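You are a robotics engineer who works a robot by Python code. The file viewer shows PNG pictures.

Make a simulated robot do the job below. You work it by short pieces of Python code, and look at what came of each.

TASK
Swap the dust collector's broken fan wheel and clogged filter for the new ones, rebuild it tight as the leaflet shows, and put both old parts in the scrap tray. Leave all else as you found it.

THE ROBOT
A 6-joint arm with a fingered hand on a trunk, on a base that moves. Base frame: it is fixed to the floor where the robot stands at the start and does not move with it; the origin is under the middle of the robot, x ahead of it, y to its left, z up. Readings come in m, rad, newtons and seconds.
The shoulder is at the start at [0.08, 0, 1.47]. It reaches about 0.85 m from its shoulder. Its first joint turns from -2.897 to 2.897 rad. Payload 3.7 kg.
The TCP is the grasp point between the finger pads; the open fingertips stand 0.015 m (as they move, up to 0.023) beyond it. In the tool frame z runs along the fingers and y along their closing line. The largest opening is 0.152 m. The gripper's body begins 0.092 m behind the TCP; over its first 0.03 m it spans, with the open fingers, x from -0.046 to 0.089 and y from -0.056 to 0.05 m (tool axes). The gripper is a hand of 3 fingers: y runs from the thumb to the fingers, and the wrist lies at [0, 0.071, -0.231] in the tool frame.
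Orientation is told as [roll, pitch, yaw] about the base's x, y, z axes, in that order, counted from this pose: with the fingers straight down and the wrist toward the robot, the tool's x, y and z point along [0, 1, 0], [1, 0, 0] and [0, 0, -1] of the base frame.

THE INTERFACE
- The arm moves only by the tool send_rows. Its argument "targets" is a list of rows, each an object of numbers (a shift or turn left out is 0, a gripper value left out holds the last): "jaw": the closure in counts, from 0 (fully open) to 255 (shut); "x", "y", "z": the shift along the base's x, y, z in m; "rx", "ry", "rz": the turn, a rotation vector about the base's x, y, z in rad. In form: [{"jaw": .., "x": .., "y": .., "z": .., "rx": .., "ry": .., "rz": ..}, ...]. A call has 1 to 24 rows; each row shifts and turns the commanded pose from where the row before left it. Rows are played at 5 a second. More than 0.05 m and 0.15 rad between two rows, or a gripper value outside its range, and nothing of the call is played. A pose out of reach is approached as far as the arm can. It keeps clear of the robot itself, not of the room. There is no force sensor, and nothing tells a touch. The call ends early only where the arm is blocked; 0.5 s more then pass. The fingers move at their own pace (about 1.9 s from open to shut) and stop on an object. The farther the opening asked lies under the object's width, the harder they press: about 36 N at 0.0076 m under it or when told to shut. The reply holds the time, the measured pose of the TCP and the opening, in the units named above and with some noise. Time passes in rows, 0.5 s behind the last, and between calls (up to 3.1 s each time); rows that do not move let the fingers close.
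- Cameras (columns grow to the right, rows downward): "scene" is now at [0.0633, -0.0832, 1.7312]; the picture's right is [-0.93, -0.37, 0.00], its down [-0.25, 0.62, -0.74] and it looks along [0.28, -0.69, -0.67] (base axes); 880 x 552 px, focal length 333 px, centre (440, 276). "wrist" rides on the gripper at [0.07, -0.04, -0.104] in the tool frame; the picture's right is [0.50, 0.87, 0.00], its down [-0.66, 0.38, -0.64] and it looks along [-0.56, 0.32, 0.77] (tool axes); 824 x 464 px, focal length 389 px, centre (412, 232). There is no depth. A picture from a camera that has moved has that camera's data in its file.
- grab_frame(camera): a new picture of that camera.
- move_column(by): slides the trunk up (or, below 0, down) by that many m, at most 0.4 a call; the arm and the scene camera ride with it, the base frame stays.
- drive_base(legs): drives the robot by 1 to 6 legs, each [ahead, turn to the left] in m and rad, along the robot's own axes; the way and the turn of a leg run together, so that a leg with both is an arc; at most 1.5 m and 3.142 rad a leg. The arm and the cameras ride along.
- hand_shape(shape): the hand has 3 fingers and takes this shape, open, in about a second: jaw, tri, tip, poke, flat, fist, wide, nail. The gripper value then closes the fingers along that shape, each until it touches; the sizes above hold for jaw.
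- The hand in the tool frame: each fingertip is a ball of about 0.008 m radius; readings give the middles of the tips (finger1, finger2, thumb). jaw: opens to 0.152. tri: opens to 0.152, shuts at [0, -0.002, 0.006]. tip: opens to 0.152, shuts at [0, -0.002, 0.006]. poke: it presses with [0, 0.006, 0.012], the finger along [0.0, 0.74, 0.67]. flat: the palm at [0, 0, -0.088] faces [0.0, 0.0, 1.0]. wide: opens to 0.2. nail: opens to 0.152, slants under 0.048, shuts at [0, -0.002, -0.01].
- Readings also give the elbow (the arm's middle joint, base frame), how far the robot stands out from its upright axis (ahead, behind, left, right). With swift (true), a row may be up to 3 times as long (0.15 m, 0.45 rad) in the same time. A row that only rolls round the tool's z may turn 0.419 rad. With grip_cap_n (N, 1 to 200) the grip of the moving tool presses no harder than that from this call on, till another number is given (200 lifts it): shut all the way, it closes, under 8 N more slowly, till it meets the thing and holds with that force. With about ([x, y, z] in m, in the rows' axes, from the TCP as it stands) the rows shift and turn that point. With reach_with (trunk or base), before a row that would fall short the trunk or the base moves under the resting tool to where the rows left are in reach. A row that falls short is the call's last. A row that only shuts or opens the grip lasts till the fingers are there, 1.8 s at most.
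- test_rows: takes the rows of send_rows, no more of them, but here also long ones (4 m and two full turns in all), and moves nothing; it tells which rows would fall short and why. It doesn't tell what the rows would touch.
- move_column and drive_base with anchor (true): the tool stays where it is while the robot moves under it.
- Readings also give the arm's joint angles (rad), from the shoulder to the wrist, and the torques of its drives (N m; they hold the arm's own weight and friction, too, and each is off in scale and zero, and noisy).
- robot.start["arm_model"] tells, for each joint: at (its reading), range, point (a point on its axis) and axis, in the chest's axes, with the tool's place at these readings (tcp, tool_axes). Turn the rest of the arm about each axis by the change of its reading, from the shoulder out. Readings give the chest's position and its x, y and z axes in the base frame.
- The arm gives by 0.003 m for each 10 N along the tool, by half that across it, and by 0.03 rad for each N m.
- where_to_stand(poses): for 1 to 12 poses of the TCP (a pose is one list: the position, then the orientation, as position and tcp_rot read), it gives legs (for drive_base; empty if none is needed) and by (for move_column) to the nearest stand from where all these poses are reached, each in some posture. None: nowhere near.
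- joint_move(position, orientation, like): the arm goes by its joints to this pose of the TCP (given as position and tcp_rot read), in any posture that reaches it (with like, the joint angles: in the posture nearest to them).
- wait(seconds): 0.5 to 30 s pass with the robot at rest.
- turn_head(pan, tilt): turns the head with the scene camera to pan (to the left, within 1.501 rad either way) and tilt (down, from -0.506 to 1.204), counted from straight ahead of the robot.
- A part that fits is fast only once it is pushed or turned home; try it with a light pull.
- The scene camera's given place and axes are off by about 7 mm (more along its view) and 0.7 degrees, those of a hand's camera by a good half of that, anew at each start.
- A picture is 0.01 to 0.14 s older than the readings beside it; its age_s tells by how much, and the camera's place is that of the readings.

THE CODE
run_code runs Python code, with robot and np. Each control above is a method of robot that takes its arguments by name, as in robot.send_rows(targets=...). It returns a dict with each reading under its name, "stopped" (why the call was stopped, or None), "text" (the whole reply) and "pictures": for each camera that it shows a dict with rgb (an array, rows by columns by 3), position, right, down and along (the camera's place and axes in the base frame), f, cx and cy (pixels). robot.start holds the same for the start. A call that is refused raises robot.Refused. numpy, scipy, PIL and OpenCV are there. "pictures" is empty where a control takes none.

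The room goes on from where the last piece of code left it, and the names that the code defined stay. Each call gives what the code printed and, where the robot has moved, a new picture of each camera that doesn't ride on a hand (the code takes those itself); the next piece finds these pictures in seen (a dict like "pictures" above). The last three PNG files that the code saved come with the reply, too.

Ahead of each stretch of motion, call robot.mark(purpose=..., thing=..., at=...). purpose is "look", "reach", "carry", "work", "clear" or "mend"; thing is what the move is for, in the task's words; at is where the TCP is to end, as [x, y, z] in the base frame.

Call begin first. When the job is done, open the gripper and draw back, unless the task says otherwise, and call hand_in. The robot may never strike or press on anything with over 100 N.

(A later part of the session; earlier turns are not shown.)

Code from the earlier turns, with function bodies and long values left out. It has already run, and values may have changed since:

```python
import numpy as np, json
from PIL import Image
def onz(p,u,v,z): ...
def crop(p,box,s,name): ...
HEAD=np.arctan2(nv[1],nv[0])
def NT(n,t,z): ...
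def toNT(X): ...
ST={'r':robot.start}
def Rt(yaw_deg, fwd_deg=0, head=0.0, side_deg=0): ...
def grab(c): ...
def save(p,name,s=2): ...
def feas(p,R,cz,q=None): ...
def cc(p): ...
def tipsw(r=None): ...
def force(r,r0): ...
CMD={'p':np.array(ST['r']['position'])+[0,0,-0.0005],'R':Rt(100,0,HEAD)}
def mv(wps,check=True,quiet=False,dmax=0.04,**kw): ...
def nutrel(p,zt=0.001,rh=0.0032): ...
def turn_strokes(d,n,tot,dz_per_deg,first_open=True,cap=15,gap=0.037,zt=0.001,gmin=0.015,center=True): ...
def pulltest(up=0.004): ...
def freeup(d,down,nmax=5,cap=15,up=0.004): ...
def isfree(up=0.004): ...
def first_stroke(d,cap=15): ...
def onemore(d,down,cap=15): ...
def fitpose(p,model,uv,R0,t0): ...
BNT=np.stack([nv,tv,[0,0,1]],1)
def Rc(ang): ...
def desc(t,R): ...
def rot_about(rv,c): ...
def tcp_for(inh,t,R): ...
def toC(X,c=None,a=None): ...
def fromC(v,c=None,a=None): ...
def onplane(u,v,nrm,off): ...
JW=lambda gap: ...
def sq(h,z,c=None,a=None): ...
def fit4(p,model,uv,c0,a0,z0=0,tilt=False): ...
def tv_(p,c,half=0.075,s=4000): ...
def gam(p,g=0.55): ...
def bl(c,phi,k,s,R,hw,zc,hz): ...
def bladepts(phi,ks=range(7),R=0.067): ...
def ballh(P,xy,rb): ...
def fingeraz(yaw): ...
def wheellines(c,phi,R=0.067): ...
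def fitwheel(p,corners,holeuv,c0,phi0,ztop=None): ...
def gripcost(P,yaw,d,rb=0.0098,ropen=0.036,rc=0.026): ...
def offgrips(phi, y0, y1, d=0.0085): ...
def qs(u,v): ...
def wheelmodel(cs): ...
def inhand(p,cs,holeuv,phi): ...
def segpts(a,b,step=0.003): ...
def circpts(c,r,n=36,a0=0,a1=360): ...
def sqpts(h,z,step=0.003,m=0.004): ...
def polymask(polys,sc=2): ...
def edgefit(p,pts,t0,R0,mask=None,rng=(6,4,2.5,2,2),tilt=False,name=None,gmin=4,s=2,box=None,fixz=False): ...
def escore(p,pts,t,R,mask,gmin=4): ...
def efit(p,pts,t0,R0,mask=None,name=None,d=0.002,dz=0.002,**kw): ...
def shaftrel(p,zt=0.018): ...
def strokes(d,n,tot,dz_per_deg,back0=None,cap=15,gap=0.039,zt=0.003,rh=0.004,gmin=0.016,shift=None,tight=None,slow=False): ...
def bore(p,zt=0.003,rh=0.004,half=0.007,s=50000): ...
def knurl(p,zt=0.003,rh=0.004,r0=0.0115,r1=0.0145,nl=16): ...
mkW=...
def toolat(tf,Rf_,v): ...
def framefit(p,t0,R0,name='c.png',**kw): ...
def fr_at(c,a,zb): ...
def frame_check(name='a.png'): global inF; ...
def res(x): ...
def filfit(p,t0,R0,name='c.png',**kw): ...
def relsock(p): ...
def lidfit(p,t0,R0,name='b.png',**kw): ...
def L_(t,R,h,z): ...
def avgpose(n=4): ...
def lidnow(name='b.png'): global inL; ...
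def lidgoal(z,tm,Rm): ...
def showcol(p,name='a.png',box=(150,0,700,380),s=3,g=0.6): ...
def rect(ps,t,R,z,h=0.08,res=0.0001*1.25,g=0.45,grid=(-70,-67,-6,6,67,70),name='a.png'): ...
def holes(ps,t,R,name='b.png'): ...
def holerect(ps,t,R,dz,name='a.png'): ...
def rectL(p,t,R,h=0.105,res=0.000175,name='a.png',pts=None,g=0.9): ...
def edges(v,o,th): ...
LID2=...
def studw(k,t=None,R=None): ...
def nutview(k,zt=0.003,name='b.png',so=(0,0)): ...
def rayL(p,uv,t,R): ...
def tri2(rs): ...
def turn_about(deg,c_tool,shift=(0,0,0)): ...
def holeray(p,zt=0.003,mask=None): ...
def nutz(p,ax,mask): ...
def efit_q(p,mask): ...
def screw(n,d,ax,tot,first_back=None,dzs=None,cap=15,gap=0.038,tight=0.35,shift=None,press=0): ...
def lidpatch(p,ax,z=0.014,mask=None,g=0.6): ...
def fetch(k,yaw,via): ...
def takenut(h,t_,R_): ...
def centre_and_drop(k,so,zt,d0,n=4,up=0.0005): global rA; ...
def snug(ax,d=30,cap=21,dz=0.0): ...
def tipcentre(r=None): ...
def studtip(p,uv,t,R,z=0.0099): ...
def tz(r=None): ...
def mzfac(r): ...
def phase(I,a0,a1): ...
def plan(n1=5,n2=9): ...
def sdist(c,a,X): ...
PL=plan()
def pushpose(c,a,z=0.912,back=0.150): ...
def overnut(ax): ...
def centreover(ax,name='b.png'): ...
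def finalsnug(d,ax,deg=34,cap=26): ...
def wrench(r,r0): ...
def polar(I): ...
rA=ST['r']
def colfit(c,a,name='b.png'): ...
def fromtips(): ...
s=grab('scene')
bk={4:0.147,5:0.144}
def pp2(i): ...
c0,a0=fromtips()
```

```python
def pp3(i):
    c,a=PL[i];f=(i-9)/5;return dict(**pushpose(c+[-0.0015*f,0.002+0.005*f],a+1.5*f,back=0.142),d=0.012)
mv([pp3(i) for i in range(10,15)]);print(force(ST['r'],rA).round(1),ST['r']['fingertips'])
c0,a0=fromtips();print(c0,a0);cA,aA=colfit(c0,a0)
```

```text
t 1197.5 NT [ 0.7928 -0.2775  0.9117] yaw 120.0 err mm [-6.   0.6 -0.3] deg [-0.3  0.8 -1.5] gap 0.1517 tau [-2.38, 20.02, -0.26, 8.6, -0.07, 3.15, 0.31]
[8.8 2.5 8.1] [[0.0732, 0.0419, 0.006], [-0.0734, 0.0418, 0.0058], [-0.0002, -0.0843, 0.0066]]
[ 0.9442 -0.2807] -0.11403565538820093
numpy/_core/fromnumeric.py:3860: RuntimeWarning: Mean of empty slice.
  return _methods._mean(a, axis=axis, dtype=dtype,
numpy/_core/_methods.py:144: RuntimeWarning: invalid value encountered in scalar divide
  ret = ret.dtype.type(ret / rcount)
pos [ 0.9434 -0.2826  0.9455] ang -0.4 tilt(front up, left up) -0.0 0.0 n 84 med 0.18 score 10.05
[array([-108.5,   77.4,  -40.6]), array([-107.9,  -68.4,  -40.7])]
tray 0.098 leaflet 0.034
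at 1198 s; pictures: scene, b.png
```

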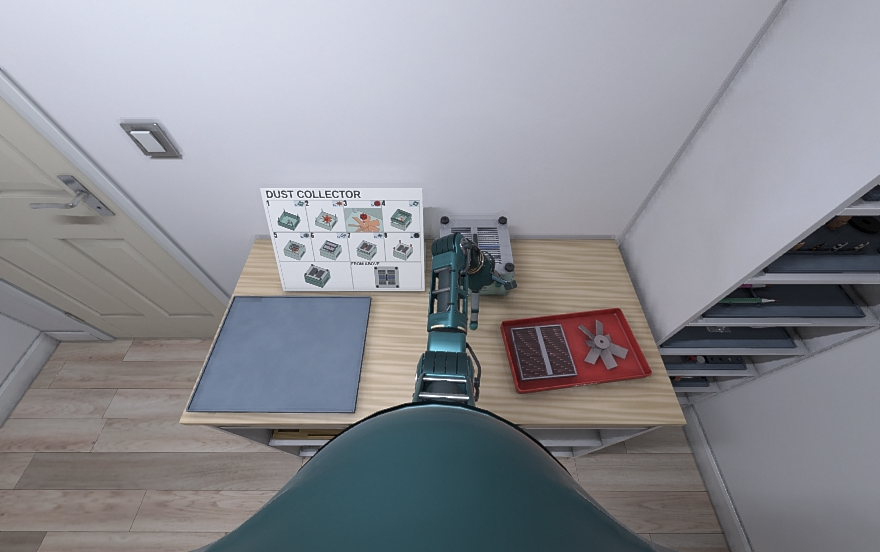

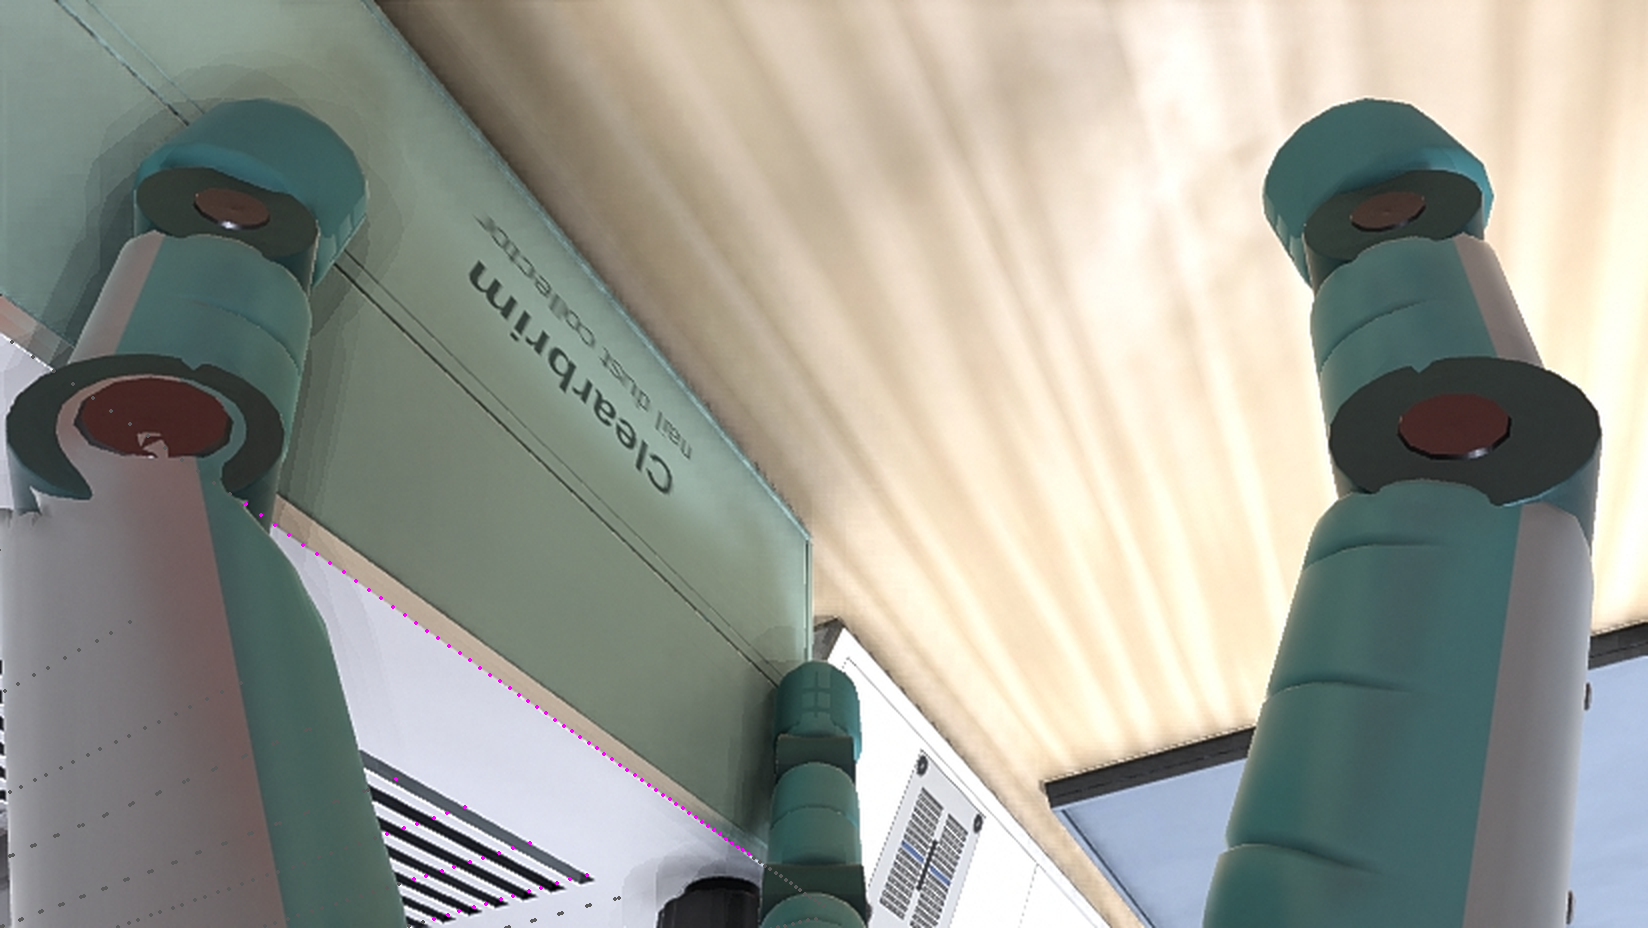

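```python
E=NT(0.66,-0.08,1.01)
print(feas(E,Rt(132,0,HEAD),1.422)[0])
robot.mark(purpose='clear',thing='dust collector',at=list(map(float,E)))
mv([dict(p=CMD['p']+NT(-0.03,0,0.003),d=0.016),dict(p=NT(0.72,-0.24,0.965),R=Rt(123,0,HEAD)),dict(p=E,R=Rt(132,0,HEAD))],dmax=0.035)
s=grab('scene');crop(s,(400,190,680,410),5,'a.png');save(s,'b.png',1.7)
Image.fromarray(robot.start['pictures']['scene']['rgb']).save('t.png');save(grab('wrist'),'c.png',1.6)
```

```text
0.06
 t 1200.4 NT [ 0.6592 -0.0771  1.0116] yaw 131.7 err mm [-0.8  2.9  1.6] deg [-0.2  0.1 -0.3] gap 0.1512 tau [0.44, 10.01, -0.37, 4.84, -0.31, 0.64, -0.2]
at 1200 s; pictures: scene, b.png, t.png, c.png
```

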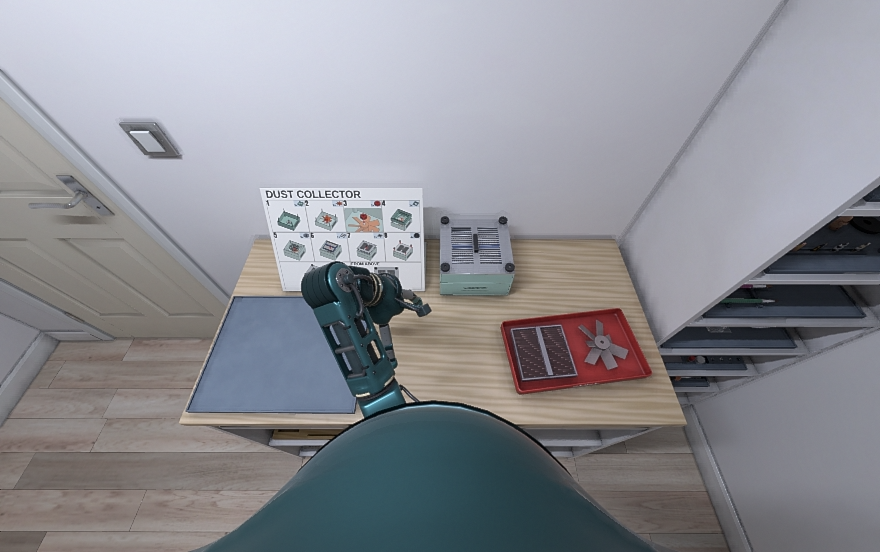

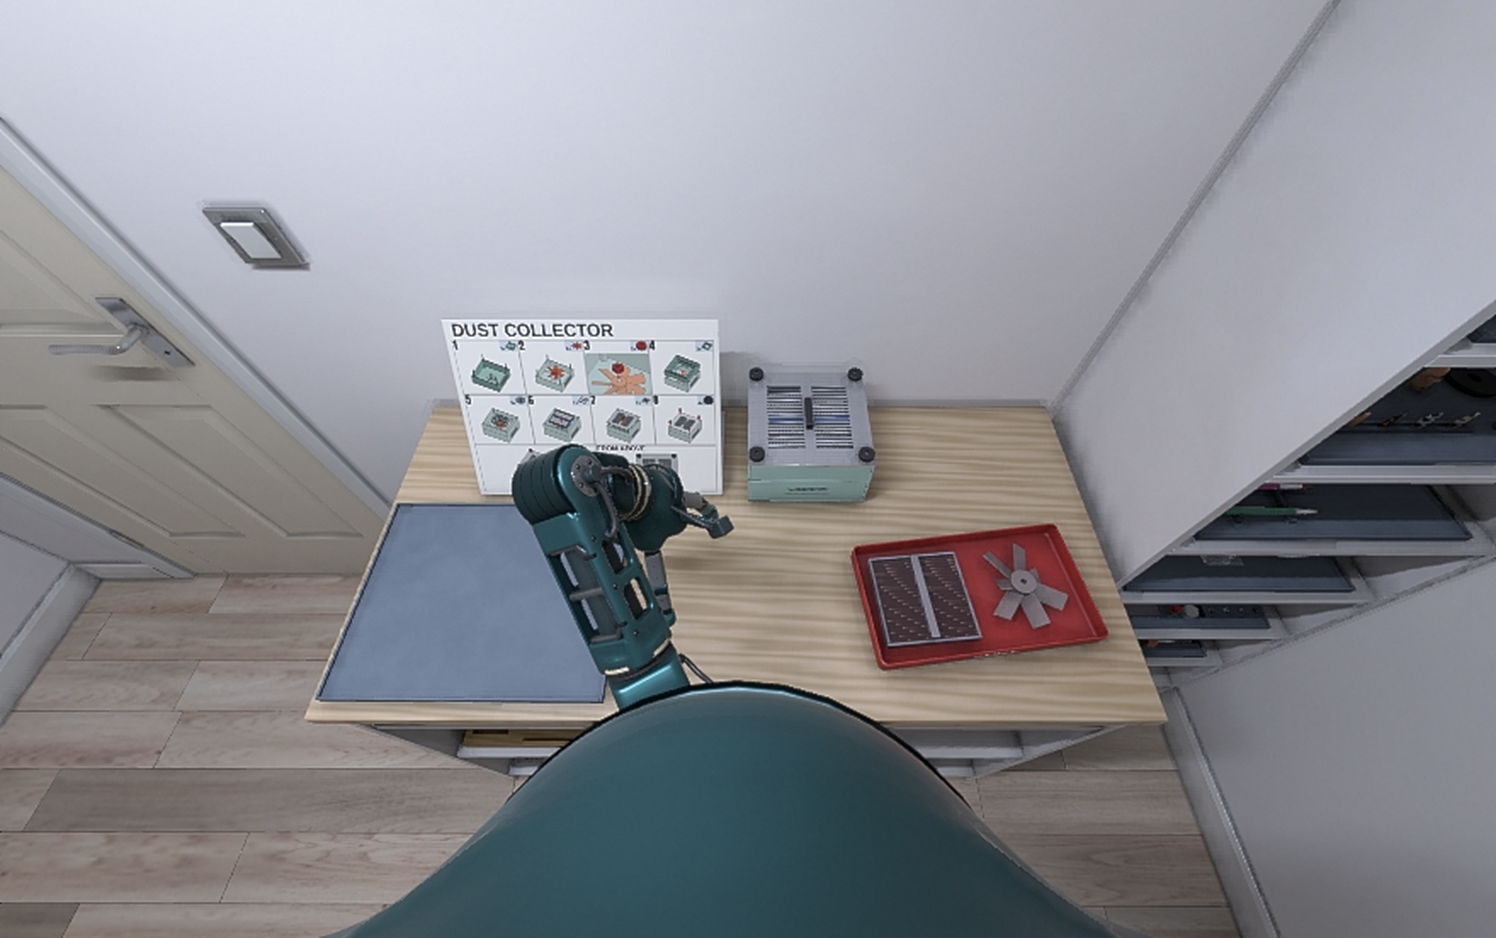

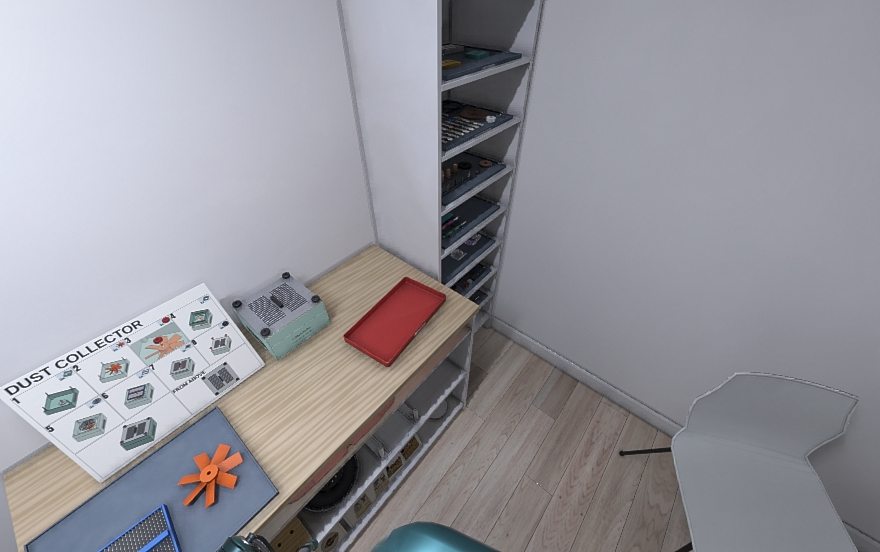

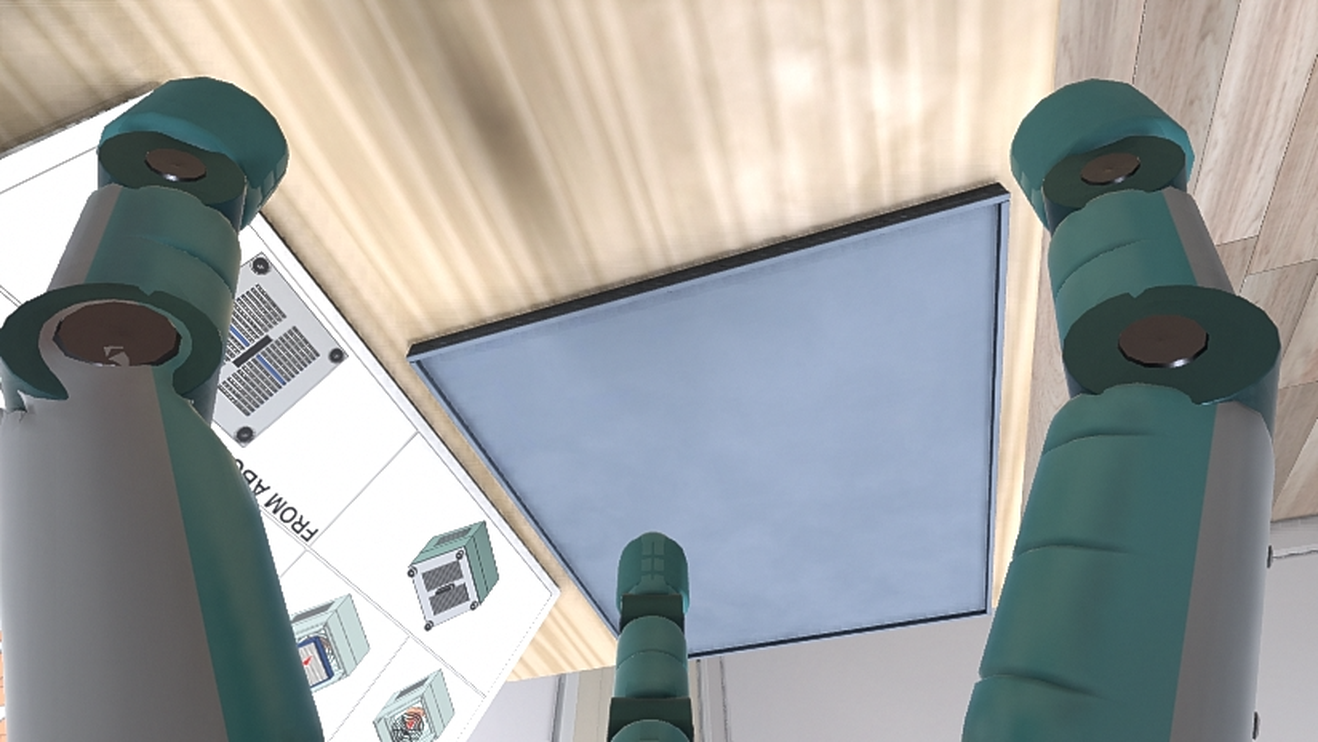

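```python
s0=robot.start['pictures']['scene']
def nt_(p,uv,z):
    try: q=cc(p)
    except Exception: q=p
    return toNT(onz(q,*uv,z))[:2].round(3)
for nm,p_,uvs in (('start',s0,[(237,304),(286,276),(316,299),(265,332)]),('now',s,[(444.5,220),(503,220),(510,267),(445,267)])):
    P_=np.array([nt_(p_,uv,0.959) for uv in uvs]);print(nm,P_.tolist(),P_.mean(0).round(3))
for nm,p_,uvs in (('start',s0,[(344,337),(406,277),(446,295),(388,365)]),('now',s,[(501,322),(621,308),(652,374),(517,393)])):
    print(nm,[nt_(p_,uv,0.853).tolist() for uv in uvs])
crop(s,(410,195,670,405),5,'a.png')
```

```text
start [[1.026, -0.194], [1.024, -0.363], [0.854, -0.364], [0.856, -0.193]] [ 0.94  -0.278]
now [[1.028, -0.204], [1.027, -0.375], [0.856, -0.375], [0.857, -0.203]] [ 0.942 -0.289]
start [[0.746, -0.364], [0.791, -0.698], [0.611, -0.722], [0.561, -0.384]]
now [[0.749, -0.355], [0.792, -0.695], [0.606, -0.713], [0.56, -0.374]]
at 1200 s; pictures: a.png
```

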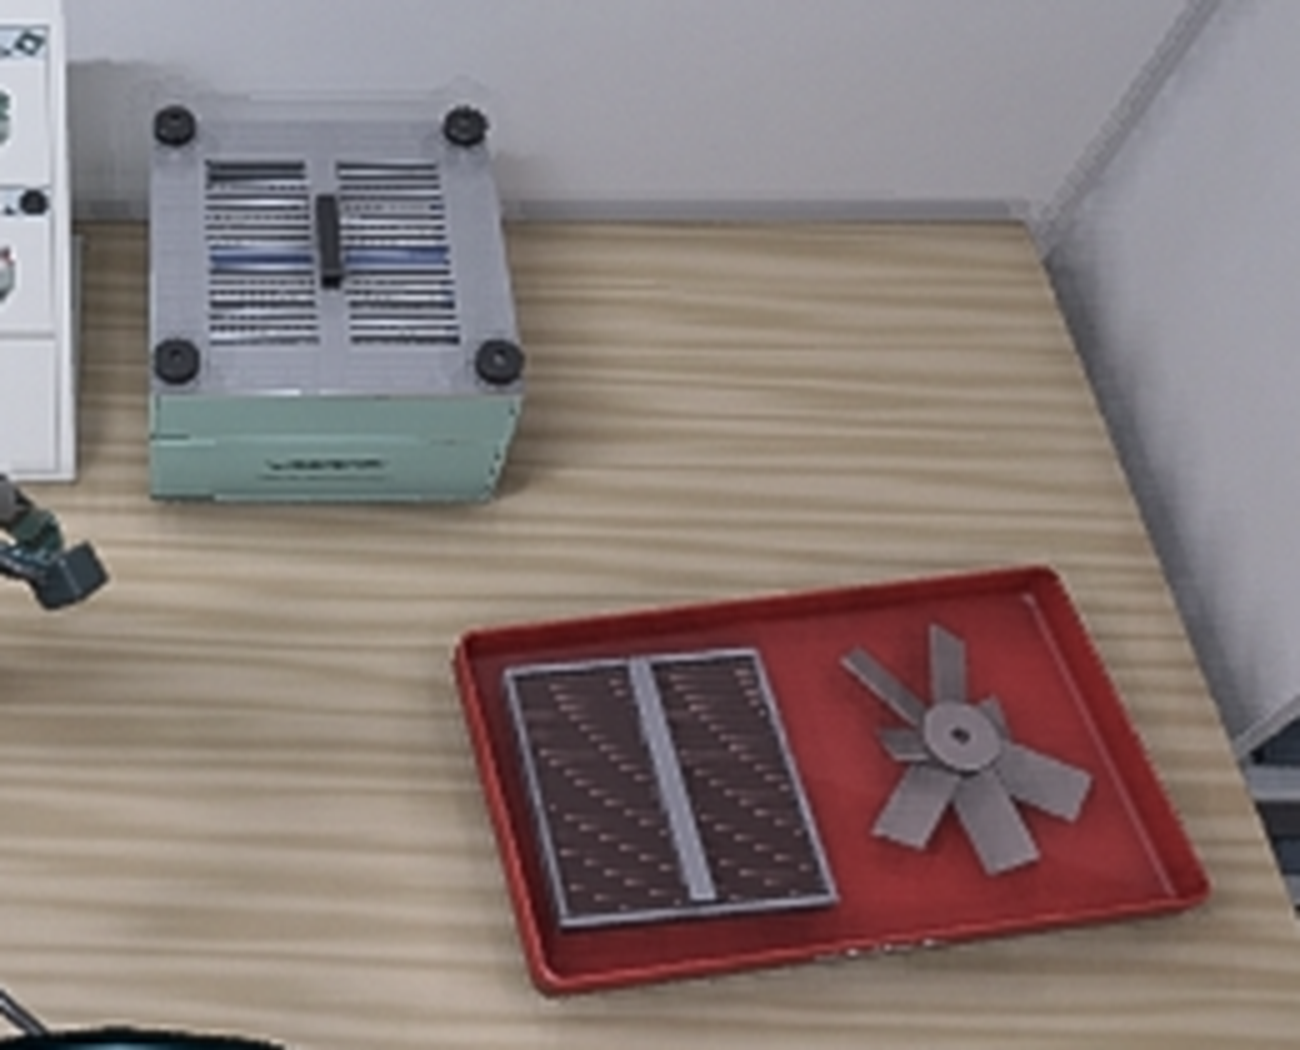

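Request:
hand_in()

```text
Handed in.
```

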